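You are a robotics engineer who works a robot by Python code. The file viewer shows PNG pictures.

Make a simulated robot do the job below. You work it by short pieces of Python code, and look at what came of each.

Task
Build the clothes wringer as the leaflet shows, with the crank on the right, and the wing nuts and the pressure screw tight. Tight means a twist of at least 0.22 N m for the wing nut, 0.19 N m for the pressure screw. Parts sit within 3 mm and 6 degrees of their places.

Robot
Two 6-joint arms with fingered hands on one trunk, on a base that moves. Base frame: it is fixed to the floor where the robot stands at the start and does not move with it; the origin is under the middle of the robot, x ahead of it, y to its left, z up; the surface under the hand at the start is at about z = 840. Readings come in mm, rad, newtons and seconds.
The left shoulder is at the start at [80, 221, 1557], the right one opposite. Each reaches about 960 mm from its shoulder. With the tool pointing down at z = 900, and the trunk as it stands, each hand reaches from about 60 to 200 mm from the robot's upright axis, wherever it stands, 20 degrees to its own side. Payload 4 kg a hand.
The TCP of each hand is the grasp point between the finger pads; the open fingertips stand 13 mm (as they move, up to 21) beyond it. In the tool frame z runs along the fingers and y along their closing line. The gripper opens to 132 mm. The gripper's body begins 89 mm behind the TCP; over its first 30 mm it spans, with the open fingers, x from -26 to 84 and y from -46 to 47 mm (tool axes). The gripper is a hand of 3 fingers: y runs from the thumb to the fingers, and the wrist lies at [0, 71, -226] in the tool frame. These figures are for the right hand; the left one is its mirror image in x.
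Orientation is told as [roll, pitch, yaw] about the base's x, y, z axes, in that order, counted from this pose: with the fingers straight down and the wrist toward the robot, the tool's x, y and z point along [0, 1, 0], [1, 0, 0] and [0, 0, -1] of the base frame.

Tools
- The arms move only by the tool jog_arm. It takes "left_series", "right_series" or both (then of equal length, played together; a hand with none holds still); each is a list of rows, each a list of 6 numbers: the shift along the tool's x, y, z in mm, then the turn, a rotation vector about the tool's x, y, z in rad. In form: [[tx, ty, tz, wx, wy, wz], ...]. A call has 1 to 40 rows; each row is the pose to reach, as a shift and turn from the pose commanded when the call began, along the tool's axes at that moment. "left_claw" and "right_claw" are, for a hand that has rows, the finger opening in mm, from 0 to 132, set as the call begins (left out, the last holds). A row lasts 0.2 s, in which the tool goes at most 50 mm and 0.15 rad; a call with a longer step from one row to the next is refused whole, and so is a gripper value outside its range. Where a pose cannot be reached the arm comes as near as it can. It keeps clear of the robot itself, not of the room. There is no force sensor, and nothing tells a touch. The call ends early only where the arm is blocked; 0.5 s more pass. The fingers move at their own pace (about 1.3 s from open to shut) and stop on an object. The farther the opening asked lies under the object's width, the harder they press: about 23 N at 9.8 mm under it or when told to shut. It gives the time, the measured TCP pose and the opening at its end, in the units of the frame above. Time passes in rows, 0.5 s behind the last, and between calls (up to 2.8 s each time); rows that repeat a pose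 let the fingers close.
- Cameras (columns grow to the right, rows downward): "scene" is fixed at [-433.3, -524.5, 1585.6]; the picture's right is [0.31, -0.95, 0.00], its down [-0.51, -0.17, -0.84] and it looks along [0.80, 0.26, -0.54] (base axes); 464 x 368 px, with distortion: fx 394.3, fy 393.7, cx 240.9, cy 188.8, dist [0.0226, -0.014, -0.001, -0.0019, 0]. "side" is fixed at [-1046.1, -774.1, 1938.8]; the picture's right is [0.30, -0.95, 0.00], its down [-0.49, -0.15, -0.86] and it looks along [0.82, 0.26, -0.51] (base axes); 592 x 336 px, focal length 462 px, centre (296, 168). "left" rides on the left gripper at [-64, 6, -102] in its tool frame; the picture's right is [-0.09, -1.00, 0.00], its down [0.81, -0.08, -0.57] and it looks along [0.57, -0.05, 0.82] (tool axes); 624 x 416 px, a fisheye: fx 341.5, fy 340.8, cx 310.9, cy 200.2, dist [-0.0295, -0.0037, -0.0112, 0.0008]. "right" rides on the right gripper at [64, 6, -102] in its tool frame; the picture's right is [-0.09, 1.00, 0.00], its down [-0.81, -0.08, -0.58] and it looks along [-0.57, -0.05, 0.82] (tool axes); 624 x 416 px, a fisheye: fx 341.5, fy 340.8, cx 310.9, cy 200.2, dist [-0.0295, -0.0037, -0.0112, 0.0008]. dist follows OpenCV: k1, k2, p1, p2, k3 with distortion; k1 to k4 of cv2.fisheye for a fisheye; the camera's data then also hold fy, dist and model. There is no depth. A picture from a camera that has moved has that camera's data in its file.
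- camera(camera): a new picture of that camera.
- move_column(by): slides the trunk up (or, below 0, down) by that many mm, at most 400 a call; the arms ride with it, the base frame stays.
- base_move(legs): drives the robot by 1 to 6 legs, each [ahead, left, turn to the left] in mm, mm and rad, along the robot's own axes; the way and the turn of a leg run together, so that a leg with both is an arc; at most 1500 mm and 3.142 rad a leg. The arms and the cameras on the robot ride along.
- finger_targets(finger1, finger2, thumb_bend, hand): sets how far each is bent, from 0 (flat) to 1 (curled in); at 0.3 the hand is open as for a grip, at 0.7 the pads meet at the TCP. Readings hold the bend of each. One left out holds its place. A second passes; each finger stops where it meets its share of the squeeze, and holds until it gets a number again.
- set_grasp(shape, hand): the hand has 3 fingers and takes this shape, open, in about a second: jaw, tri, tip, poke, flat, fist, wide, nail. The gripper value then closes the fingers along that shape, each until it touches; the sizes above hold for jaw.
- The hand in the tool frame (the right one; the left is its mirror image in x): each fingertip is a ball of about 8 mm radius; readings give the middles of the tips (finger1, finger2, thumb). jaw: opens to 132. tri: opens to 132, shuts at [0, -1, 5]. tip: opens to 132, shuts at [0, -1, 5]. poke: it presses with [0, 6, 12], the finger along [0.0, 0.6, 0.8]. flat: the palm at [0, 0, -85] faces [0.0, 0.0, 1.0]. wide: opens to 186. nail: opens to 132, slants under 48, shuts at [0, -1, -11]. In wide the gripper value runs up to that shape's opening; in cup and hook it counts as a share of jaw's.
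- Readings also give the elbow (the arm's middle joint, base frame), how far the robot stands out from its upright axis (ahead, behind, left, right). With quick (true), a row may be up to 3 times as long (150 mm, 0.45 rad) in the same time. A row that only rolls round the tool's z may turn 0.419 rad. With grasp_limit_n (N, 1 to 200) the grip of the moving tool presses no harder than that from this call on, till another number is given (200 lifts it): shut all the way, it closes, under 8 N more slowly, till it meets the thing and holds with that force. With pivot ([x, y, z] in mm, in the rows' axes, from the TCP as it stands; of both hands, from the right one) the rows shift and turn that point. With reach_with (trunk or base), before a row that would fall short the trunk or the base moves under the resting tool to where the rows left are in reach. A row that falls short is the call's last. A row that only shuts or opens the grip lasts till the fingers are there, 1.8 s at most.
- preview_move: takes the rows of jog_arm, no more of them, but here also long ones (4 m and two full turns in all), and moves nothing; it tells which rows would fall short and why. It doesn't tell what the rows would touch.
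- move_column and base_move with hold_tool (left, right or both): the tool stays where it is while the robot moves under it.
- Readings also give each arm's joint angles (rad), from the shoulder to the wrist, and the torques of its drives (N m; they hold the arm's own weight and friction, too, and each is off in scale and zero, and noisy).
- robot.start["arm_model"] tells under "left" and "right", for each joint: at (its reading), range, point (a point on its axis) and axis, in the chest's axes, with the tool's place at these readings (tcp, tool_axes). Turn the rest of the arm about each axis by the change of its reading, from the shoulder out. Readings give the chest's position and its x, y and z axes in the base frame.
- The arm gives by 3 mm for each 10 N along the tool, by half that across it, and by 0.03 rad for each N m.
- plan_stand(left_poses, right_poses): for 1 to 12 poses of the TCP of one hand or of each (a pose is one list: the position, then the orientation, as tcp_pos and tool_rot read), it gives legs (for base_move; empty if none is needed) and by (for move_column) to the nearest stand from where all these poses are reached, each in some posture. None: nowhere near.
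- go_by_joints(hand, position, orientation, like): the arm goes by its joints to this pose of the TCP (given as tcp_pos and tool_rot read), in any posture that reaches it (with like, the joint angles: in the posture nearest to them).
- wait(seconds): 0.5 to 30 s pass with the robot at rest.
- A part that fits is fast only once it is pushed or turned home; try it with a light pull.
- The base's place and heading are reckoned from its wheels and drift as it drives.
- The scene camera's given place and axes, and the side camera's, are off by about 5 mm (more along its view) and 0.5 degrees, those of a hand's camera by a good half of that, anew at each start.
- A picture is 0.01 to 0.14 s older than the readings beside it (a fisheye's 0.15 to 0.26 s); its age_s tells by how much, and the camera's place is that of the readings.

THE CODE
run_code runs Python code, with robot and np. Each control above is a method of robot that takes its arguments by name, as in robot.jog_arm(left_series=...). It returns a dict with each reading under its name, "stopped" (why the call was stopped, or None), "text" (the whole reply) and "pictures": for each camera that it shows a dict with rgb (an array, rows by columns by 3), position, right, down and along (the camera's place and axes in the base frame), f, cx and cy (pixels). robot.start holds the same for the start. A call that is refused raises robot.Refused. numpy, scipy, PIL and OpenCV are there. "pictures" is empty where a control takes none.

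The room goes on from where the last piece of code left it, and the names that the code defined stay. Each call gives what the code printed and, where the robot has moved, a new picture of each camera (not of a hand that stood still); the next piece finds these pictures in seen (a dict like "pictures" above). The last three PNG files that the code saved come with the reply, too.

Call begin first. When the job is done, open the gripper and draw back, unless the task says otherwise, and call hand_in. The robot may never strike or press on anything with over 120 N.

Request:
begin()

```text
The code runs in /workdir/runs/start0.
clock: 0.0
left_tcp_pos: [599.8, 221.3, 941.5]
left_tool_rot: [0.0, 0.002, -0.001]
left_width: 132.1
left_shape: jaw
left_bend: [0.3, 0.3, 0.3]
left_fingertips: [[-11.6, 73.6, 5.0], [11.1, 74.5, 4.9], [0.1, -74.3, 4.1]]
left_joint angles: [0.0, 0.677, 0.0, 0.649, 0.0, -2.023, 0.0]
left_joint torques: [0.16, 19.04, 1.05, 7.36, 0.01, -0.41, -0.07]
left_elbow: [347.0, 219.4, 1289.7]
right_tcp_pos: [584.2, -93.2, 942.9]
right_tool_rot: [0.0, 0.002, 0.0]
right_width: 131.8
right_shape: jaw
right_bend: [0.3, 0.3, 0.3]
right_fingertips: [[11.7, 74.0, 5.2], [-12.4, 73.6, 4.6], [0.3, -74.7, 4.1]]
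right_joint angles: [-0.222, 0.663, 0.0, 0.681, 0.157, -2.023, 0.239]
right_joint torques: [1.89, 21.27, 2.43, 8.87, 0.58, -0.49, -0.05]
right_elbow: [335.2, -161.0, 1286.4]
trunk travel left (down, up): [-809.0, 31.0]
robot x, y, heading: [0.2, -1.4, 0.001]
stands out: [726.0, 290.0, 293.0, 306.0]
chest position: [6.4, 0.1, 1557.2]
chest axes: [[1.0, 0.0, -0.0035], [0.0, 1.0, -0.0003], [0.0035, 0.0003, 1.0]]
at 0 s; pictures: scene, right, left, side
```

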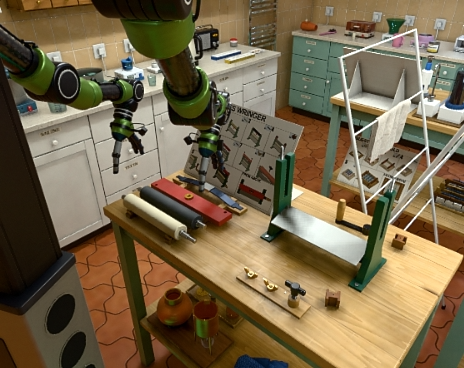

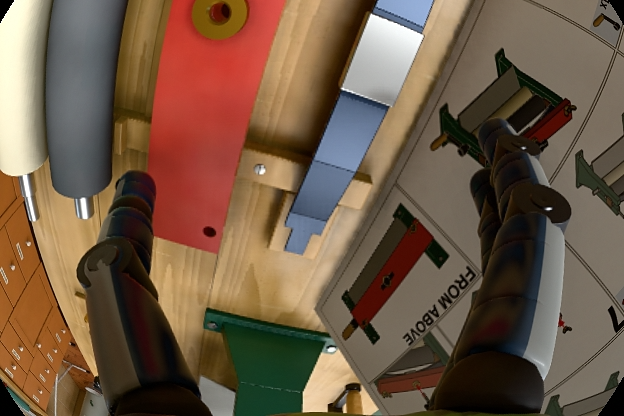

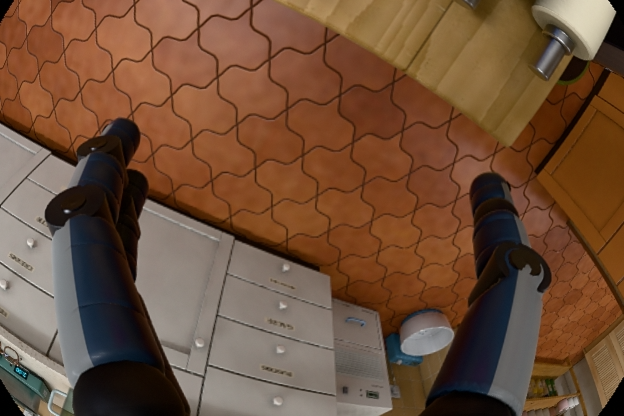

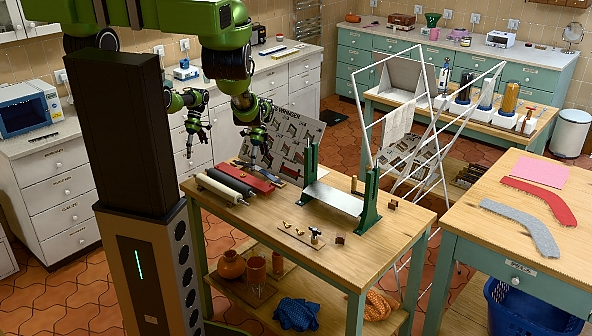

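```python
import cv2, os
from PIL import Image
print(os.getcwd())
st=robot.start
print(st.keys())
for k,v in st['pictures'].items():
    print(k,{a:(b if a!='rgb' else b.shape) for a,b in v.items()})
print(st['arm_model'])
def up(img,box,s,name):
    im=Image.fromarray(img).crop(box); im=im.resize((int(im.width*s),int(im.height*s)),Image.LANCZOS); im.save(name)
up(st['pictures']['scene']['rgb'],(90,90,464,368),4,'a.png')
up(st['pictures']['side']['rgb'],(170,90,450,300),5,'b.png')
```

```text
/workdir/runs/start0
dict_keys(['stopped', 'text', 'clock', 'left_tcp_pos', 'left_tool_rot', 'left_width', 'left_shape', 'left_bend', 'left_fingertips', 'left_joint angles', 'left_joint torques', 'left_elbow', 'right_tcp_pos', 'right_tool_rot', 'right_width', 'right_shape', 'right_bend', 'right_fingertips', 'right_joint angles', 'right_joint torques', 'right_elbow', 'trunk travel left (down, up)', 'robot x, y, heading', 'stands out', 'chest position', 'chest axes', 'pictures', 'arm_model'])
scene {'position': array([-433.3, -524.5, 1585.6]), 'right': array([ 0.3076, -0.9515,  0.    ]), 'down': array([-0.5104, -0.165 , -0.8439]), 'along': array([ 0.803 ,  0.2596, -0.5364]), 'f': 394.3, 'cx': 240.9, 'cy': 188.8, 'fy': 393.7, 'dist': array([ 0.0226, -0.014 , -0.001 , -0.0019,  0.    ]), 'model': 'radial', 'age_s': 0.077, 'rgb': (368, 464, 3)}
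right {'position': array([ 590.4,  -29.1, 1044.8]), 'right': array([ 0.9959, -0.0906, -0.0026]), 'down': array([-0.0726, -0.8138,  0.5766]), 'along': array([-0.0544, -0.5741, -0.817 ]), 'f': 341.5, 'cx': 310.9, 'cy': 200.2, 'fy': 340.8, 'dist': array([-0.0295, -0.0037, -0.0112,  0.0008]), 'model': 'fisheye', 'age_s': 0.181, 'rgb': (416, 624, 3)}
left {'position': array([ 607.2,  157.3, 1042.7]), 'right': array([-9.957e-01, -9.350e-02,  9.000e-04]), 'down': array([-0.0759,  0.8144,  0.5754]), 'along': array([-0.0545,  0.5727, -0.8179]), 'f': 341.5, 'cx': 310.9, 'cy': 200.2, 'fy': 340.8, 'dist': array([-0.0295, -0.0037, -0.0112,  0.0008]), 'model': 'fisheye', 'age_s': 0.201, 'rgb': (416, 624, 3)}
side {'position': array([-1046.1,  -774.1,  1938.8]), 'right': array([ 0.3011, -0.9536,  0.    ]), 'down': array([-0.4861, -0.1535, -0.8603]), 'along': array([ 0.8204,  0.259 , -0.5098]), 'f': 461.6, 'cx': 296.0, 'cy': 168.0, 'age_s': 0.087, 'rgb': (336, 592, 3)}
{'left': {'at': [0.0, 0.67771, 0.0, 0.65014, 0.0, -2.02319, 0.00052], 'range': [[-1.8675, 1.8675], [-1.15192, 2.16421], [0.0, 0.0], [0.03491, 2.56563], [-2.86234, 2.86234], [-2.00713, 2.00713], [-3.00197, 3.00197]], 'point': [[74.1, 220.3, 104.1], [74.5, 220.3, 0.5], [145.3, 220.3, -86.9], [340.1, 220.4, -266.9], [437.4, 220.4, -329.7], [663.4, 220.4, -384.9], [618.7, 220.4, -438.8]], 'axis': [[-0.0035, -0.0003, 1.0], [0.0, -1.0, -0.0003], [0.0, 0.0, 0.0], [0.0, -1.0, -0.0003], [-0.9715, 0.0, 0.2372], [0.0, -1.0, -0.0003], [0.638, -0.0002, 0.77]], 'slides': [False, False, False, False, False, False, False], 'tcp': [594.1, 220.5, -611.0], 'tool_axes': [[-0.0003, 1.0, 0.0006], [1.0, 0.0003, 0.0062], [0.0062, 0.0006, -1.0]]}, 'right': {'at': [-0.22131, 0.66235, 0.0, 0.68103, 0.15691, -2.02231, 0.23981], 'range': [[-1.8675, 1.8675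], [-1.15192, 2.16421], [0.0, 0.0], [0.03491, 2.56563], [-2.86234, 2.86234], [-2.00713, 2.00713], [-3.00197, 3.00197]], 'point': [[74.1, -221.4, 103.9], [74.5, -221.4, 0.3], [142.3, -206.1, -88.1], [329.7, -164.1, -271.1], [425.6, -142.5, -332.4], [646.8, -92.8, -384.0], [602.1, -92.8, -437.9]], 'axis': [[0.0035, 0.0003, -1.0], [0.2195, -0.9756, 0.0004], [0.0, 0.0, 0.0], [0.2195, -0.9756, 0.0004], [0.9513, 0.2139, -0.2219], [0.183, -0.9713, -0.1519], [-0.6383, 0.0002, -0.7698]], 'slides': [False, False, False, False, False, False, False], 'tcp': [577.4, -92.7, -610.0], 'tool_axes': [[-0.0001, 1.0, 0.0003], [1.0, 0.0001, 0.0059], [0.0059, 0.0003, -1.0]]}}
at 0 s; pictures: a.png, b.png
```

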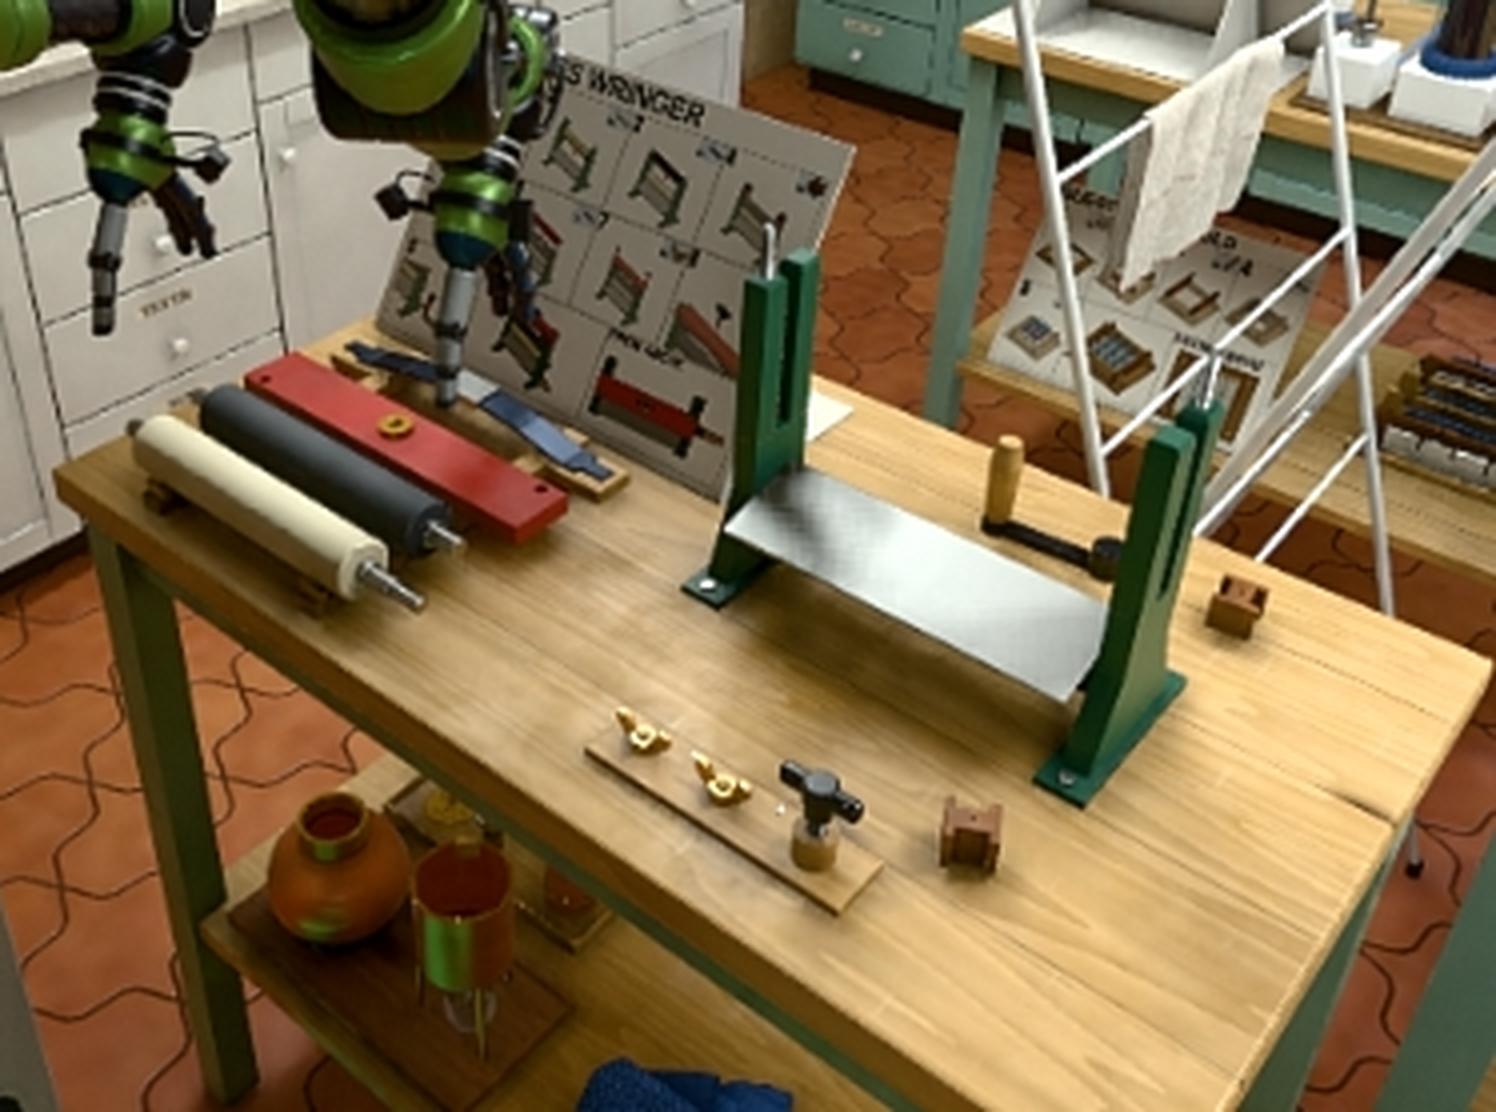

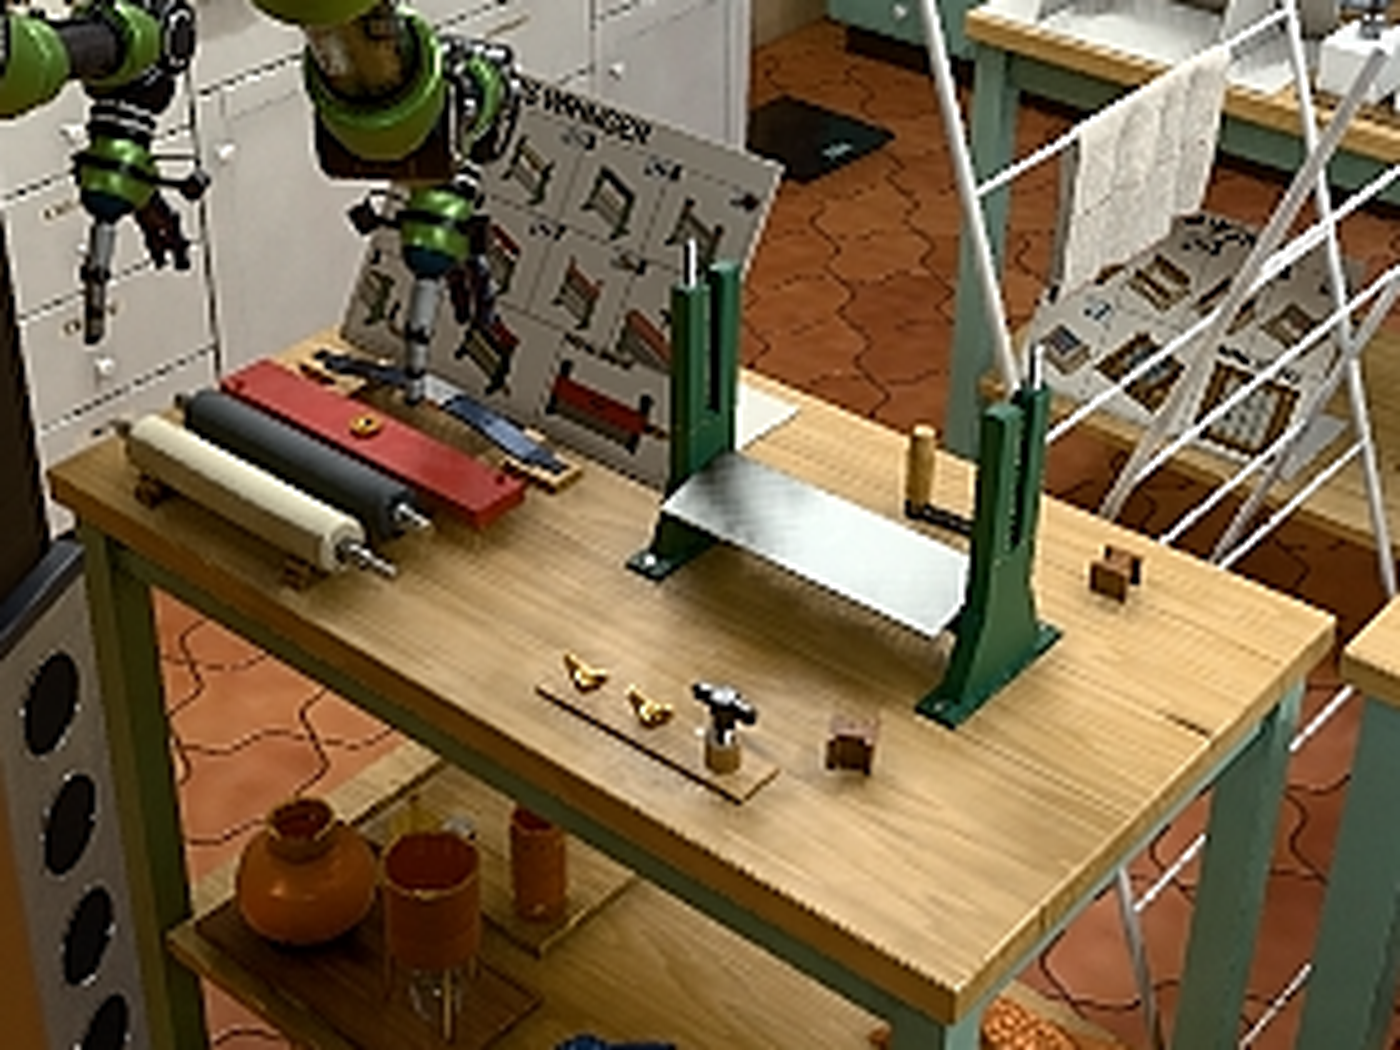

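```python
lib = r'''
import numpy as np, cv2, pickle
from PIL import Image, ImageDraw
from scipy.spatial.transform import Rotation as Rot
R0=np.array([[0,1,0],[1,0,0],[0,0,-1.]]).T
def rpy2R(r): return Rot.from_euler('xyz',r).as_matrix()@R0
def R2rpy(R): return Rot.from_matrix(R@R0.T).as_euler('xyz')
def camR(c): return np.array([c['right'],c['down'],c['along']]).T
def KD(c):
    K=np.array([[c['f'],0,c['cx']],[0,c.get('fy',c['f']),c['cy']],[0,0,1.]])
    return K,np.array(c.get('dist',np.zeros(5)),float)
def ray(c,uv):
    K,D=KD(c); uv=np.array(uv,float).reshape(-1,2)
    if c.get('model')=='fisheye':
        x=(uv[:,0]-K[0,2])/K[0,0]; y=(uv[:,1]-K[1,2])/K[1,1]
        td=np.hypot(x,y); th=td.copy()
        for i in range(20):
            f=th*(1+D[0]*th**2+D[1]*th**4+D[2]*th**6+D[3]*th**8)-td
            df=1+3*D[0]*th**2+5*D[1]*th**4+7*D[2]*th**6+9*D[3]*th**8
            th-=f/df
        s=np.sin(th)/np.maximum(td,1e-9)
        d=np.c_[x*s,y*s,np.cos(th)]
    else:
        p=cv2.undistortPoints(uv.reshape(-1,1,2),K,D).reshape(-1,2)
        d=np.c_[p,np.ones(len(p))]
    d=d@camR(c).T
    return d/np.linalg.norm(d,axis=1)[:,None]
def proj(c,P):
    K,D=KD(c); P=np.array(P,float).reshape(-1,3)
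    q=(P-c['position'])@camR(c)
    if c.get('model')=='fisheye':
        r=np.hypot(q[:,0],q[:,1]); th=np.arctan2(r,q[:,2])
        td=th*(1+D[0]*th**2+D[1]*th**4+D[2]*th**6+D[3]*th**8)
        td=np.where(th>1.35,5,td)
        s=td/np.maximum(r,1e-9)
        return np.c_[K[0,0]*q[:,0]*s+K[0,2],K[1,1]*q[:,1]*s+K[1,2]]
    x=q[:,0]/q[:,2]; y=q[:,1]/q[:,2]; r2=x*x+y*y
    k=1+D[0]*r2+D[1]*r2**2+D[4]*r2**3
    xd=x*k+2*D[2]*x*y+D[3]*(r2+2*x*x); yd=y*k+D[2]*(r2+2*y*y)+2*D[3]*x*y
    return np.c_[K[0,0]*xd+K[0,2],K[1,1]*yd+K[1,2]]
def onz(c,uv,z):
    d=ray(c,uv); t=(z-c['position'][2])/d[:,2]
    return c['position']+d*t[:,None]
def onplane(c,uv,p0,n):
    d=ray(c,uv); n=np.array(n,float); t=((np.array(p0)-c['position'])@n)/(d@n)
    return c['position']+d*t[:,None]
def tri(obs):
    A=np.zeros((3,3)); b=np.zeros(3)
    for c,uv in obs:
        d=ray(c,uv)[0]; M=np.eye(3)-np.outer(d,d); A+=M; b+=M@c['position']
    P=np.linalg.solve(A,b)
    return P,[np.round(proj(c,P)[0]-np.array(uv),1).tolist() for c,uv in obs]
def zoom(c,box=None,s=3,name='a.png',pts=None,grid=True,gain=1.0,segs=None):
    img=c['rgb'] if isinstance(c,dict) else c
    if gain!=1.0: img=(255*(img/255.)**(1/gain)).astype(np.uint8)
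    if box is None: box=(0,0,img.shape[1],img.shape[0])
    box=[int(round(b)) for b in box]
    im=Image.fromarray(img).crop(box); im=im.resize((int(im.width*s),int(im.height*s)),Image.BICUBIC)
    d=ImageDraw.Draw(im)
    tx=lambda u,v:((u+.5-box[0])*s-.5,(v+.5-box[1])*s-.5)
    if grid:
        st=10 if s>=5 else 20 if s>=2.5 else 50
        for u in range(-(-box[0]//st)*st,box[2],st):
            x,_=tx(u,0); d.line([x,0,x,8],fill=(255,255,0)); d.text((x+2,8),str(u),fill=(255,255,0))
        for v in range(-(-box[1]//st)*st,box[3],st):
            _,y=tx(0,v); d.line([0,y,8,y],fill=(255,255,0)); d.text((10,y-5),str(v),fill=(255,255,0))
    if pts is not None:
        for u,v in np.array(pts).reshape(-1,2):
            x,y=tx(u,v); d.line([x-4,y,x+4,y],fill=(255,0,255)); d.line([x,y-4,x,y+4],fill=(255,0,255))
    if segs is not None:
        for pl in segs:
            d.line([tx(u,v) for u,v in pl],fill=(0,255,255))
    if name: im.save(name)
    return im
def planeview(c,p0,ex,ey,w,h,s):
    # picture of the plane: p0 at top-left, ex right, ey down, s px per mm
    U,V=np.meshgrid(np.arange(int(w*s))/s,np.arange(int(h*s))/s)
    P=np.array(p0,float)+U[...,None]*np.array(ex,float)+V[...,None]*np.array(ey,float)
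    uv=proj(c,P.reshape(-1,3)).reshape(U.shape+(2,)).astype(np.float32)
    return cv2.remap(c['rgb'],uv[...,0],uv[...,1],cv2.INTER_CUBIC)
'''
open('lib.py','w').write(lib); exec(lib)
np.set_printoptions(precision=2,suppress=True,linewidth=160)
sc=st['pictures']['scene']; sd=st['pictures']['side']
def z4(u,v): return (90+u/4-.5+0.125,90+v/4-.5+.125)
for n,uv,z in [('tab NL',(55,472),840),('tab FR',(1492,662),840),('foot LN',(720,603),843),('foot LN2',(682,585),843),('foot RN',(1085,800),843),('foot RN2',(1035,778),843),('foot RF',(1186,680),843),
  ('nut1',(643,740),850),('nut2',(724,790),850),('screw',(815,858),845),('blk1',(970,858),840),('blk2',(1235,625),840),('crank hub',(1105,560),850),('crank h',(998,525),850),('leaf L',(375,328),840),('leaf R',(722,497),840),
  ('white L',(135,430),880),('white R',(420,602),880),('grey L',(190,395),880),('grey R',(460,545),880),('beam',(395,427),875)]:
    print(n,onz(sc,z4(*uv),z)[0])
```

```text
tab NL [435.27 228.09 840.  ]
tab FR [ 544.61 -856.32  840.  ]
foot LN [ 437.36 -330.96  843.  ]
foot LN2 [ 448.71 -299.1   843.  ]
foot RN [ 322.76 -595.54  843.  ]
foot RN2 [ 332.09 -564.2   843.  ]
foot RF [ 456.44 -654.26  843.  ]
nut1 [ 280.73 -319.54  850.  ]
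nut2 [ 254.76 -380.15  850.  ]
screw [ 223.29 -444.5   845.  ]
blk1 [ 256.53 -532.84  840.  ]
blk2 [ 530.9  -687.45  840.  ]
crank hub [ 565.94 -594.08  850.  ]
crank h [ 585.33 -513.46  850.  ]
leaf L [731.28  80.46 840.  ]
leaf R [ 568.92 -298.95  840.  ]
white L [458.89 161.29 880.  ]
white R [ 331.37 -142.83  880.  ]
grey L [519.01 146.71 880.  ]
grey R [ 399.29 -144.66  880.  ]
beam [533.97 -31.98 875.  ]
at 0 s; pictures: none, as the robot has not moved
```

```python
lib2 = r'''
AM=robot.start['arm_model']
class S: pass
S.r=dict(robot.start); S.cmd={}
def upd(r):
    for k,v in r.items():
        if k!='pictures': S.r[k]=v
    if r.get('stopped'): print('STOPPED',r['stopped'])
    return r
def pose(h): return np.array(S.r[h+'_tcp_pos'],float),rpy2R(S.r[h+'_tool_rot'])
def qnow(h): return np.array(S.r[h+'_joint angles'],float)
def chest(): return np.array(S.r['chest position'],float),np.array(S.r['chest axes'],float).T
def fkc(h,q,pts=False):
    m=AM[h]; R=np.eye(3); t=np.zeros(3); P=[]; AX=[]
    for i in range(7):
        a=np.array(m['axis'][i]); p=np.array(m['point'][i])
        P.append(R@p+t); AX.append(R@a)
        if np.linalg.norm(a)<.5: continue
        Ri=Rot.from_rotvec(a/np.linalg.norm(a)*(q[i]-m['at'][i])).as_matrix()
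        t=t+R@(p-Ri@p); R=R@Ri
    p=R@np.array(m['tcp'])+t; Rt=R@np.array(m['tool_axes']).T
    return (p,Rt,np.array(P),np.array(AX)) if pts else (p,Rt)
def fk(h,q,ch=None):
    c,C=ch or chest(); p,R=fkc(h,q); return c+C@p,C@R
def ik(h,p,R,q0,ch=None,lim=True,it=60):
    c,C=ch or chest(); pc=C.T@(np.array(p)-c); Rc=C.T@R
    q=np.array(q0,float); rg=np.array(AM[h]['range'])
    for i in range(it):
        pp,RR,P,AX=fkc(h,q,True)
        e=np.r_[(pc-pp)/300,Rot.from_matrix(Rc@RR.T).as_rotvec()]
        if np.linalg.norm(e)<1e-4: break
        J=np.r_[np.cross(AX,pp-P).T/300,AX.T]
        dq=J.T@np.linalg.solve(J@J.T+1e-4*np.eye(6),e)
        dq*=min(1,.4/np.abs(dq).max()); q=q+dq
        if lim: q=np.clip(q,rg[:,0],rg[:,1])
    return q,np.linalg.norm(e[:3])*300,np.linalg.norm(e[3:])
def margin(h,q):
    rg=np.array(AM[h]['range']); m=np.minimum(q-rg[:,0],rg[:,1]-q); m[2]=9; return m.min()
def iks(h,p,R,ch=None):
    out=[]
    for j5 in (0,1.5,-1.5,2.7,-2.7):
      for j6 in (-1.2,1.2):
        for j7 in (-2,0,2):
            q,e1,e2=ik(h,p,R,[0,.7,0,1.0,j5,j6,j7],ch,it=40)
            if e1<1 and e2<.01 and not any(np.abs(q-o).max()<.05 for o in out): out.append(q)
    return out
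def status(h='right'):
    p,R=pose(h); print(h,'t=%.0f'%S.r['clock'],'p',p,'rpy',np.round(S.r[h+'_tool_rot'],3).tolist(),'w',S.r[h+'_width'],'q',qnow(h),'tau',np.array(S.r[h+'_joint torques']))
def cam(n):
    r=robot.camera(camera=n); upd(r); c=r['pictures'][n]
    if n in('left','right'): c['tool']=pose(n)
    return c
'''
open('lib2.py','w').write(lib2); exec(lib2)
for h in ('left','right'):
    p,R=fk(h,qnow(h)); print(p,R2rpy(R),pose(h)[0])
r=robot.preview_move(right_series=[[0,0,-150,0,0,0]]); print(r['text'])
r=robot.preview_move(right_series=[[0,-100,-100,0,0,0]]); print(r['text'])
print(robot.start['text'])
print([m for m in dir(robot) if not m.startswith('_')])
```

```text
[597.58 220.37 943.39] [-0. -0. -0.] [599.8 221.3 941.5]
[581.8  -92.29 945.58] [ 0. -0.  0.] [584.2 -93.2 942.9]
right hand would fall short: row 1 (row 1: joint 5 at its end (1 is at the shoulder); short by 150.0 mm and 0.0 rad; no clear posture reaches the last pose from here; it does with the base 424.0 mm ahead and -424.0 to the left; with reach_with the robot looks for a place from which the rows are in reach)
right fingertips at the last pose, as now bent (base frame): [[656.0, -81.0, 1089.0], [656.0, -105.0, 1089.0], [507.0, -93.0, 1090.0]]
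right hand would fall short: row 1 (row 1: joint 5 at its end (1 is at the shoulder); short by 142.0 mm and 0.0 rad; no clear posture reaches the last pose from here; it does with the base 450.0 mm ahead and 0.0 to the left; with reach_with the robot looks for a place from which the rows are in reach)
right fingertips at the last pose, as now bent (base frame): [[556.0, -81.0, 1039.0], [556.0, -105.0, 1039.0], [407.0, -93.0, 1040.0]]
clock: 0.0
left_tcp_pos: [599.8, 221.3, 941.5]
left_tool_rot: [0.0, 0.002, -0.001]
left_width: 132.1
left_shape: jaw
left_bend: [0.3, 0.3, 0.3]
left_fingertips: [[-11.6, 73.6, 5.0], [11.1, 74.5, 4.9], [0.1, -74.3, 4.1]]
left_joint angles: [0.0, 0.677, 0.0, 0.649, 0.0, -2.023, 0.0]
left_joint torques: [0.16, 19.04, 1.05, 7.36, 0.01, -0.41, -0.07]
left_elbow: [347.0, 219.4, 1289.7]
right_tcp_pos: [584.2, -93.2, 942.9]
right_tool_rot: [0.0, 0.002, 0.0]
right_width: 131.8
right_shape: jaw
right_bend: [0.3, 0.3, 0.3]
right_fingertips: [[11.7, 74.0, 5.2], [-12.4, 73.6, 4.6], [0.3, -74.7, 4.1]]
right_joint angles: [-0.222, 0.663, 0.0, 0.681, 0.157, -2.023, 0.239]
right_joint torques: [1.89, 21.27, 2.43, 8.87, 0.58, -0.49, -0.05]
right_elbow: [335.2, -161.0, 1286.4]
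trunk travel left (down, up): [-809.0, 31.0]
robot x, y, heading: [0.2, -1.4, 0.001]
stands out: [726.0, 290.0, 293.0, 306.0]
chest position: [6.4, 0.1, 1557.2]
chest axes: [[1.0, 0.0, -0.0035], [0.0, 1.0, -0.0003], [0.0035, 0.0003, 1.0]]
['Refused', 'start']
at 0 s; pictures: scene, side
```

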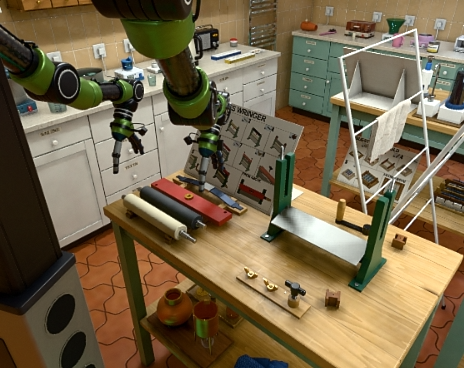

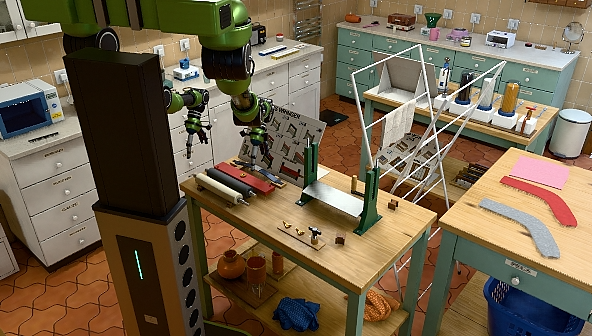

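```python
import time
t0=time.time()
for P in ([450,-221,870],[450,-221,1100],[600,-221,870],[600,-221,1100],[350,-221,1100]):
    print(P)
    for yaw in range(-180,180,45):
        sol=iks('right',P,rpy2R([0,0,np.radians(yaw)]))
        print('  ',yaw,[ (np.round(q,2).tolist(),round(margin('right',q),2)) for q in sol])
print(time.time()-t0)
```

```text
[450, -221, 870]
   -180 []
   -135 [([0.15, -0.13, 0.0, 1.56, 0.63, -1.07, 1.99], np.float64(0.94)), ([0.15, -0.13, 0.0, 1.56, -2.51, 1.07, -1.15], np.float64(0.35))]
   -90 [([0.19, 0.01, 0.0, 1.41, 0.68, -1.58, 1.33], np.float64(0.43)), ([0.19, 0.01, 0.0, 1.41, -2.46, 1.58, -1.81], np.float64(0.4))]
   -45 [([0.12, 0.14, 0.0, 1.25, 0.44, -1.95, 0.71], np.float64(0.06)), ([0.12, 0.14, 0.0, 1.25, -2.7, 1.95, -2.43], np.float64(0.06))]
   0 []
   45 [([-0.12, 0.14, 0.0, 1.25, -0.44, -1.95, -0.71], np.float64(0.06)), ([-0.12, 0.14, 0.0, 1.25, 2.7, 1.95, 2.43], np.float64(0.06))]
   90 [([-0.19, 0.01, 0.0, 1.41, -0.68, -1.58, -1.33], np.float64(0.43)), ([-0.19, 0.01, 0.0, 1.41, 2.46, 1.58, 1.81], np.float64(0.4))]
   135 [([-0.16, -0.13, 0.0, 1.56, -0.63, -1.07, -1.99], np.float64(0.94)), ([-0.16, -0.13, 0.0, 1.56, 2.51, 1.07, 1.15], np.float64(0.35))]
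[450, -221, 1100]
   -180 []
   -135 [([0.15, -0.07, 0.0, 2.19, 0.55, -1.64, 2.38], np.float64(0.36)), ([0.15, -0.07, 0.0, 2.19, -2.59, 1.64, -0.76], np.float64(0.27))]
   -90 []
   -45 []
   0 []
   45 []
   90 []
   135 [([-0.16, -0.07, 0.0, 2.19, -0.55, -1.65, -2.38], np.float64(0.36)), ([-0.16, -0.07, 0.0, 2.19, 2.59, 1.65, 0.77], np.float64(0.27))]
[600, -221, 870]
   -180 []
   -135 [([0.11, 0.3, 0.0, 1.04, 0.65, -0.97, 1.97], np.float64(1.01)), ([0.11, 0.3, 0.0, 1.04, -2.49, 0.97, -1.17], np.float64(0.37))]
   -90 [([0.13, 0.51, 0.0, 0.72, 0.7, -1.39, 1.24], np.float64(0.62)), ([0.14, 0.51, 0.0, 0.72, -2.44, 1.39, -1.9], np.float64(0.43))]
   -45 []
   0 []
   45 []
   90 [([-0.14, 0.51, 0.0, 0.71, -0.7, -1.39, -1.24], np.float64(0.62)), ([-0.14, 0.51, 0.0, 0.71, 2.44, 1.39, 1.9], np.float64(0.42))]
   135 [([-0.11, 0.3, 0.0, 1.04, -0.65, -0.97, -1.97], np.float64(1.0)), ([-0.11, 0.3, 0.0, 1.04, 2.49, 0.97, 1.17], np.float64(0.37))]
[600, -221, 1100]
   -180 []
   -135 [([0.11, 0.3, 0.0, 1.72, 0.52, -1.54, 2.37], np.float64(0.47)), ([0.11, 0.3, 0.0, 1.72, -2.62, 1.54, -0.78], np.float64(0.24))]
   -90 [([0.13, 0.43, 0.0, 1.52, 0.75, -1.95, 1.73], np.float64(0.06)), ([0.14, 0.43, 0.0, 1.52, -2.39, 1.95, -1.42], np.float64(0.06))]
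   -45 []
   0 []
   45 []
   90 [([-0.14, 0.44, 0.0, 1.52, -0.75, -1.95, -1.73], np.float64(0.06)), ([-0.14, 0.44, 0.0, 1.52, 2.39, 1.95, 1.42], np.float64(0.06))]
   135 [([-0.11, 0.3, 0.0, 1.72, -0.52, -1.54, -2.37], np.float64(0.47)), ([-0.11, 0.3, 0.0, 1.72, 2.62, 1.54, 0.78], np.float64(0.24))]
[350, -221, 1100]
   -180 []
   -135 [([0.22, -0.35, 0.0, 2.43, 0.58, -1.65, 2.31], np.float64(0.14)), ([0.22, -0.35, 0.0, 2.43, -2.56, 1.65, -0.83], np.float64(0.14))]
   -90 []
   -45 []
   0 []
   45 []
   90 []
   135 [([-0.23, -0.35, 0.0, 2.43, -0.58, -1.65, -2.31], np.float64(0.14)), ([-0.23, -0.35, 0.0, 2.43, 2.56, 1.65, 0.84], np.float64(0.14))]
25.34475302696228
at 0 s; pictures: none, as the robot has not moved
```

```python
lib3 = r'''
def rv(v): return Rot.from_rotvec(v).as_matrix()
def Rz(a): return rv([0,0,np.radians(a)])
def cmdpose(h):
    if h not in S.cmd: S.cmd[h]=pose(h)
    return S.cmd[h]
def sync(h): S.cmd[h]=pose(h)
def play(h,poses,claw=None,**kw):
    r=None
    for i in range(0,len(poses),40):
        ps=poses[i:i+40]; p0,Rr=cmdpose(h)
        rows=[np.r_[Rr.T@(p-p0),Rot.from_matrix(Rr.T@R).as_rotvec()].tolist() for p,R in ps]
        a={h+'_series':rows}; a.update(kw)
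        if claw is not None and i==0: a[h+'_claw']=float(claw)
        r=upd(robot.jog_arm(**a)); S.last=r
        S.cmd[h]=(np.array(ps[-1][0],float),np.array(ps[-1][1]))
        extra=[l for l in r['text'].split('\n') if any(w in l for w in ('short','block','back','limit','slip'))]
        if extra or r.get('stopped'):
            print('NOTE',extra); sync(h); S.ok=False; return r
    S.ok=True
    return r
def lin(a,b,step=25,astep=.1):
    w=Rot.from_matrix(b[1]@a[1].T).as_rotvec()
    n=max(1,int(np.ceil(max(np.linalg.norm(np.array(b[0])-a[0])/step,np.linalg.norm(w)/astep)-1e-6)))
    return [(a[0]+(np.array(b[0])-a[0])*i/n,rv(w*i/n)@a[1]) for i in range(1,n+1)]
def track(h,poses,q0=None,ch=None):
    q=qnow(h) if q0 is None else q0; Q=[]
    for p,R in poses:
        q,e1,e2=ik(h,p,R,q,ch,lim=False); 
        if e1>1 or e2>.01: return None
        Q.append(q)
    return np.array(Q)
def jpath(h,qs,step=35,astep=.11,jstep=.12):
    # joint-space path from the present angles, as poses; the model's small offset is faded out
    out=[]; Q=[]; q0=qnow(h)
    for q1 in qs:
        q1=np.array(q1,float); n=max(1,int(np.ceil(np.abs(q1-q0).max()/jstep)))
        while True:
            qq=[q0+(q1-q0)*i/n for i in range(n+1)]; ps=[fk(h,q) for q in qq]
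            if all(np.linalg.norm(a[0]-b[0])<=step and np.linalg.norm(Rot.from_matrix(a[1]@b[1].T).as_rotvec())<=astep for a,b in zip(ps,ps[1:])): break
            n+=1
        out+=ps[1:]; Q+=qq[1:]; q0=q1
    return out,np.array(Q)
def err(h):
    p,R=pose(h); pc,Rc=cmdpose(h)
    return p-pc,Rot.from_matrix(R@Rc.T).as_rotvec()
def go(h,p=None,R=None,step=25,astep=.1,claw=None,hold=0,minm=.02,**kw):
    a=cmdpose(h); b=(a[0] if p is None else np.array(p,float),a[1] if R is None else R)
    ps=lin(a,b,step,astep); Q=track(h,ps)
    if Q is None: raise Exception('no ik')
    m=min(margin(h,q) for q in Q)
    if m<minm: raise Exception('margin %.2f %s'%(m,Q[np.argmin([margin(h,q) for q in Q])]))
    return play(h,ps+[ps[-1]]*hold,claw,**kw)
def grip(h,w,n=1,**kw):
    r=play(h,[cmdpose(h)]*n,w,**kw); print('width',S.r[h+'_width'],'bend',S.r[h+'_bend']); return r
CAMR={'right':np.array([[-0.09,1,0],[-0.81,-0.08,-0.58],[-0.57,-0.05,0.82]]).T}
for h in ('left','right'):
    c=robot.start['pictures'][h]; p=np.array(robot.start[h+'_tcp_pos']); R=rpy2R(robot.start[h+'_tool_rot'])
    CAMR[h]=R.T@camR(c)
CAMP={'right':np.array([64,6,-102.]),'left':np.array([-64,6,-102.])}
def lookpose(h,cpos,target,updir):
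    z=np.array(target,float)-cpos; z/=np.linalg.norm(z)
    y=-np.array(updir,float); y-=z*(y@z); y/=np.linalg.norm(y); x=np.cross(y,z)
    R=Rot.from_matrix(np.array([x,y,z]).T@CAMR[h].T).as_matrix()
    return np.array(cpos)-R@CAMP[h],R
'''
open('lib3.py','w').write(lib3); exec(lib3)
TH=-23.7; ea=Rz(TH)@[1,0,0]; el=Rz(TH)@[0,1,0]; ez=np.array([0,0,1.])
print(CAMR)
# leaflet corners
LL=np.array([731,80,840.]); LR=np.array([569,-299,840.])
TR=onplane(sc,z4(856,148),LR,el)[0]; print('top right',TR)
cen=(LL+LR)/2+(TR-LR)/2; print(cen)
cpos=cen-ea*290+ez*130
p,R=lookpose('right',cpos,cen,ez); print(p,R2rpy(R),R)
for q in iks('right',p,R): print(q,margin('right',q))
p,R=lookpose('right',cpos,cen,-ez); print(p,R2rpy(R),R)
for q in iks('right',p,R): print(q,margin('right',q))
```

```text
{'right': array([[-0.09, -0.81, -0.57],
       [ 1.  , -0.07, -0.05],
       [ 0.  , -0.58,  0.82]]), 'left': array([[-0.09,  0.81,  0.57],
       [-1.  , -0.08, -0.05],
       [ 0.  , -0.58,  0.82]])}
top right [ 708.18 -360.1  1091.91]
[ 719.59 -140.05  965.96]
[ 557.05  -68.57 1052.43] [ 1.76 -0.09 -2.  ] [[-0.14 -0.42  0.9 ]
 [ 0.16 -0.9  -0.4 ]
 [ 0.98  0.09  0.19]]
[-0.63 -0.1   0.    1.28 -2.49 -0.59 -2.37] 0.37569019352371535
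[-0.63 -0.1   0.    1.28  0.66  0.59  0.78] 1.0507961522958649
[ 552.25  -66.72 1040.98] [-0.53  0.05  1.24] [[-0.82  0.33  0.47]
 [ 0.26  0.94 -0.2 ]
 [-0.51 -0.05 -0.86]]
[-0.6   0.25  0.    1.51 -0.91 -2.01 -0.75] 0.0
[-0.6   0.25  0.    1.52  2.24  2.01  2.39] 0.0
at 0 s; pictures: none, as the robot has not moved
```

```python
lib4=r'''
HANDPTS=np.array([[12,82,13],[-12,82,13],[0,-84,13],[0,0,13],[0,70,-50],[0,-70,-50],[84,0,-95],[84,0,-125],[-28,46,-90],[-28,-46,-90],[28,46,-90],[28,-46,-90]],float)
def handpts(h,p,R):
    H=HANDPTS*([1,1,1] if h=='right' else [-1,1,1]); return p+H@R.T
'''
open('lib4.py','w').write(lib4); exec(lib4)
nl=np.cross(TR-LR,LL-LR); nl/=np.linalg.norm(nl); print(nl)
if nl@ea>0: nl=-nl
ps,Q=jpath('right',[[-0.22,0.5,0,1.1,0.157,-2.0,0.24],[-0.35,-0.2,0,1.85,0.3,-1.7,0.4],[-0.6,-0.3,0,1.6,0.66,0.4,0.78],[-0.63,-0.1,0,1.28,0.66,0.59,0.78]])
for (p,R),q in zip(ps,Q):
    H=handpts('right',p,R); print(p,'minz %.0f'%H[:,2].min(),'leaf %.0f'%((H-LR)@nl).min())
```

```text
[-0.79  0.34  0.52]
[592.8  -90.09 951.96] minz 933 leaf 36
[602.32 -88.23 960.31] minz 936 leaf 36
[610.28 -86.74 970.56] minz 941 leaf 39
[616.62 -85.61 982.67] minz 947 leaf 44
[593.3  -77.8  965.69] minz 927 leaf 58
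[568.06 -71.35 952.58] minz 911 leaf 75
[541.24 -66.29 943.48] minz 899 leaf 94
[513.23 -62.65 938.53] minz 892 leaf 117
[484.4  -60.39 937.78] minz 889 leaf 141
[455.15 -59.47 941.28] minz 891 leaf 168
[425.84 -59.8  949.03] minz 897 leaf 196
[440.36 -48.23 950.38] minz 894 leaf 192
[454.1  -37.73 953.39] minz 895 leaf 189
[466.98 -28.49 957.89] minz 897 leaf 187
[478.95 -20.68 963.73] minz 902 leaf 186
[489.93 -14.43 970.71] minz 909 leaf 186
[499.86  -9.87 978.65] minz 917 leaf 186
[508.69  -7.07 987.37] minz 928 leaf 187
[516.36  -6.1  996.67] minz 939 leaf 188
[ 522.81   -6.98 1006.36] minz 952 leaf 190
[ 527.99   -9.73 1016.27] minz 965 leaf 191
[ 531.85  -14.31 1026.21] minz 979 leaf 194
[ 534.33  -20.68 1036.03] minz 994 leaf 196
[ 535.4   -28.76 1045.58] minz 1006 leaf 199
[ 535.    -38.45 1054.71] minz 1013 leaf 203
[ 533.09  -49.64 1063.32] minz 1020 leaf 206
[ 529.63  -62.18 1071.3 ] minz 1027 leaf 210
[ 524.59  -75.93 1078.57] minz 1034 leaf 214
[ 517.95  -90.7  1085.05] minz 1041 leaf 219
[ 531.77  -83.86 1071.7 ] minz 1026 leaf 206
[ 544.88  -76.7  1060.47] minz 1014 leaf 194
[ 557.19  -69.26 1051.4 ] minz 1003 leaf 180
at 0 s; pictures: none, as the robot has not moved
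```

```python
ps,Q=jpath('right',[[-0.22,0.45,0,1.25,0.157,-2.0,0.24],[-0.35,-0.05,0,2.0,0.3,-1.7,0.4],[-0.6,-0.25,0,1.7,0.66,0.3,0.78],[-0.63,-0.1,0,1.28,0.66,0.59,0.78]])
mz=[];ml=[]
for (p,R),q in zip(ps,Q):
    H=handpts('right',p,R); mz.append(H[:,2].min()); ml.append(((H-LR)@nl).min())
print(np.round(mz),np.round(ml))
if min(mz)>928 and min(ml)>30:
    play('right',ps); status(); print(err('right'))
    c1=cam('right'); zoom(c1,s=2.5,name='a.png',gain=1.3)
```

```text
[ 934.  938.  945.  954.  965.  962.  962.  965.  972.  983.  997. 1015. 1016. 1019. 1023. 1029. 1037. 1045. 1054. 1063. 1073. 1083. 1085. 1088. 1090. 1093.
 1095. 1097. 1099. 1073. 1048. 1025. 1003.] [ 36.  37.  40.  46.  55.  70.  88. 109. 132. 157. 184. 213. 213. 213. 214. 215. 216. 217. 218. 220. 221. 222. 223. 224. 226. 227. 228. 230. 232. 217. 204.
 193. 180.]
NOTE ['right hand out of reach, approached as far as the arm can: row 1 (row 1: joint 5 at its end (1 is at the shoulder); short by 8.0 mm and 0.035 rad)']
right t=1 p [591. -91. 946.] rpy [0.012, -0.037, -0.001] w 131.8 q [-0.22  0.64  0.    0.74  0.16 -2.02  0.24] tau [ 2.01 21.31  2.41  8.49  0.58 -0.31 -0.14]
(array([0., 0., 0.]), array([0., 0., 0.]))
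at 1 s; pictures: scene, right, side, a.png
```

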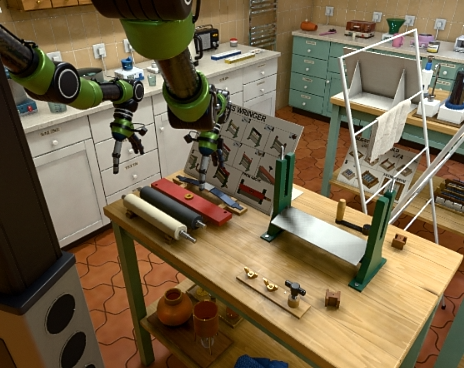

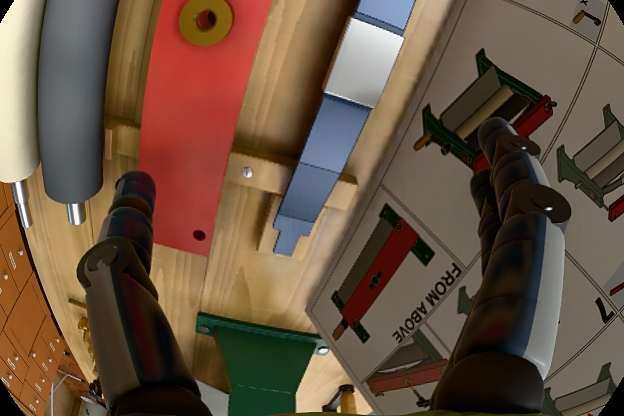

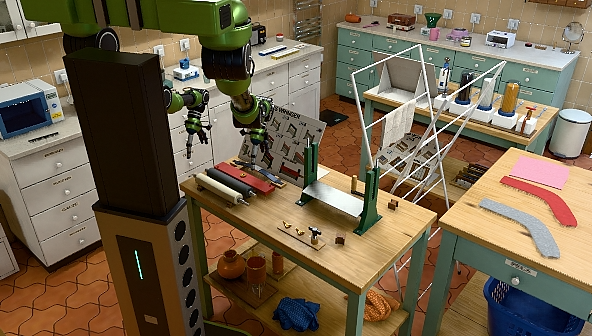

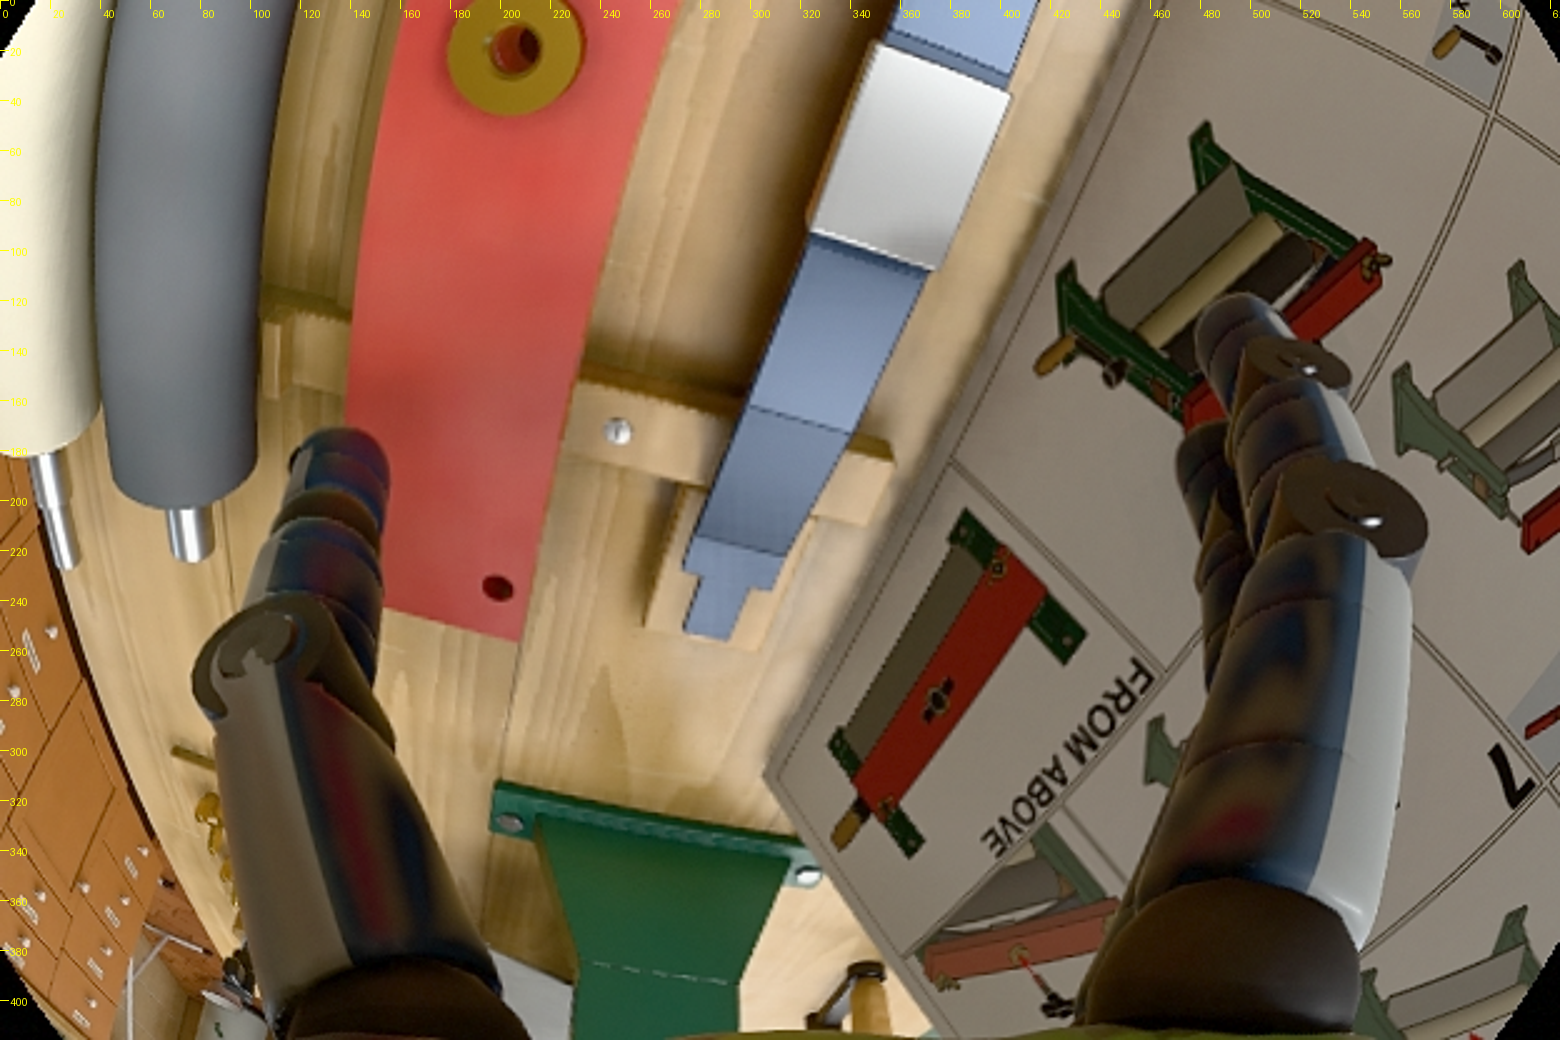

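```python
go('right',[580,-91,952],rpy2R([0,-0.2,0]),astep=.14,minm=-1); status()
if S.ok:
    go('right',[520,-85,1020],rpy2R([0,-0.8,0]),astep=.12); status(); print(err('right'))
    ps,Q=jpath('right',[[-0.6,-0.25,0,1.65,0.66,0.3,0.78],[-0.63,-0.1,0,1.28,0.66,0.59,0.78]])
    mz=[];ml=[]
    for (p,R),q in zip(ps,Q):
        H=handpts('right',p,R); mz.append(H[:,2].min()); ml.append(((H-LR)@nl).min())
    print(np.round(mz),np.round(ml))
    if S.ok and min(mz)>928 and min(ml)>30:
        play('right',ps); status(); print(err('right'))
        c1=cam('right'); zoom(c1,s=2.5,name='a.png',gain=1.3)
```

```text
NOTE ['right hand out of reach, approached as far as the arm can: row 1 (row 1: joint 5 at its end (1 is at the shoulder); short by 7.0 mm and 0.07 rad)']
right t=2 p [590.9 -91.1 946. ] rpy [0.006, -0.047, -0.001] w 131.8 q [-0.22  0.63  0.    0.76  0.15 -2.02  0.24] tau [ 1.57 20.4   2.35  8.79  0.48 -0.32 -0.07]
at 1 s; pictures: scene, side
```

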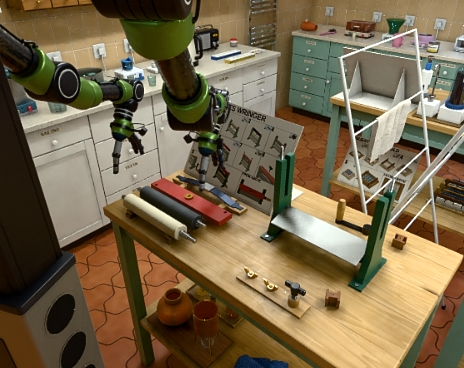

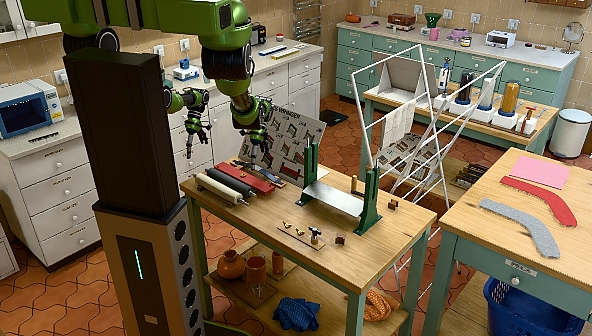

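```python
print(S.last['text'][:600])
p0,Rr=pose('right')
for dp,pit in [([0,0,0],-.15),([0,0,0],-.2),([0,0,0],-.4),([10,0,0],-.19),([0,0,-10],-.19),([-60,0,70],-.8),([0,0,0],.1)]:
    R=rpy2R([0,pit,0]); row=np.r_[Rr.T@np.array(dp),Rot.from_matrix(Rr.T@R).as_rotvec()].tolist()
    print(dp,pit,np.round(row,2),ik('right',p0+dp,R,qnow('right'),lim=False)[0]); print('   ',robot.preview_move(right_series=[row])['text'][:300])
```

```text
clock: 1.5
left_tcp_pos: [599.6, 221.0, 941.2]
left_tool_rot: [0.0, 0.002, -0.001]
left_width: 132.1
left_shape: jaw
left_bend: [0.3, 0.3, 0.3]
left_fingertips: [[-11.6, 73.6, 5.0], [11.1, 74.5, 4.9], [0.1, -74.3, 4.1]]
left_joint angles: [0.0, 0.681, 0.0, 0.644, 0.0, -2.021, 0.0]
left_joint torques: [0.03, 19.36, 0.92, 6.96, -0.02, -0.34, -0.09]
left_elbow: [347.0, 219.4, 1289.7]
right_tcp_pos: [590.9, -91.1, 946.0]
right_tool_rot: [0.006, -0.047, -0.001]
right_width: 131.8
right_shape: jaw
right_bend: [0.3, 0.3, 0.3]
right_fingertips: [[11.7, 74.0, 5.2], [-12.4, 73.6, 4.6], [0.3, -74.7, 4.1]
[0, 0, 0] -0.15 [ 0.    0.    0.   -0.1  -0.01 -0.  ] [-0.23  0.54  0.    0.91  0.13 -1.99  0.25]
    every row is in reach
right fingertips at the last pose, as now bent (base frame): [[663.0, -78.0, 954.0], [663.0, -102.0, 954.0], [515.0, -90.0, 932.0]]
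[0, 0, 0] -0.2 [ 0.    0.    0.   -0.15 -0.01 -0.  ] [-0.24  0.5   0.    0.99  0.12 -1.98  0.26]
    every row is in reach
right fingertips at the last pose, as now bent (base frame): [[662.0, -78.0, 958.0], [662.0, -102.0, 958.0], [516.0, -90.0, 929.0]]
[0, 0, 0] -0.4 [ 0.    0.    0.   -0.35 -0.01 -0.  ] [-0.26  0.34  0.    1.23  0.08 -1.86  0.27]
    every row is in reach
right fingertips at the last pose, as now bent (base frame): [[659.0, -78.0, 972.0], [659.0, -102.0, 972.0], [521.0, -90.0, 915.0]]
[10, 0, 0] -0.19 [ 0.01  9.99  0.47 -0.14 -0.01 -0.  ] [-0.23  0.54  0.    0.92  0.12 -1.95  0.25]
    every row is in reach
right fingertips at the last pose, as now bent (base frame): [[672.0, -78.0, 957.0], [672.0, -102.0, 957.0], [526.0, -90.0, 929.0]]
[0, 0, -10] -0.19 [-0.06 -0.47  9.99 -0.14 -0.01 -0.  ] [-0.24  0.51  0.    0.94  0.12 -1.94  0.25]
    every row is in reach
right fingertips at the last pose, as now bent (base frame): [[662.0, -78.0, 947.0], [662.0, -102.0, 947.0], [516.0, -90.0, 919.0]]
[-60, 0, 70] -0.8 [  0.38 -56.64 -72.74  -0.75  -0.01  -0.  ] [-0.37 -0.05  0.    1.85 -0.04 -1.71  0.36]
    right hand would fall short: row 1 (row 1: joint 5 at its end (1 is at the shoulder); short by 93.0 mm and 0.75 rad; another posture of the arm reaches the last pose; with reach_with the robot looks for a place from which the rows are in reach)
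right fingertips at the last pose, as now bent (base fr
[0, 0, 0] 0.1 [ 0.    0.    0.    0.15 -0.01 -0.  ] [-0.21  0.72  0.    0.59  0.17 -2.09  0.23]
    every row is in reach
right fingertips at the last pose, as now bent (base frame): [[662.0, -78.0, 935.0], [662.0, -102.0, 935.0], [514.0, -90.0, 951.0]]
at 1 s; pictures: scene, side
```

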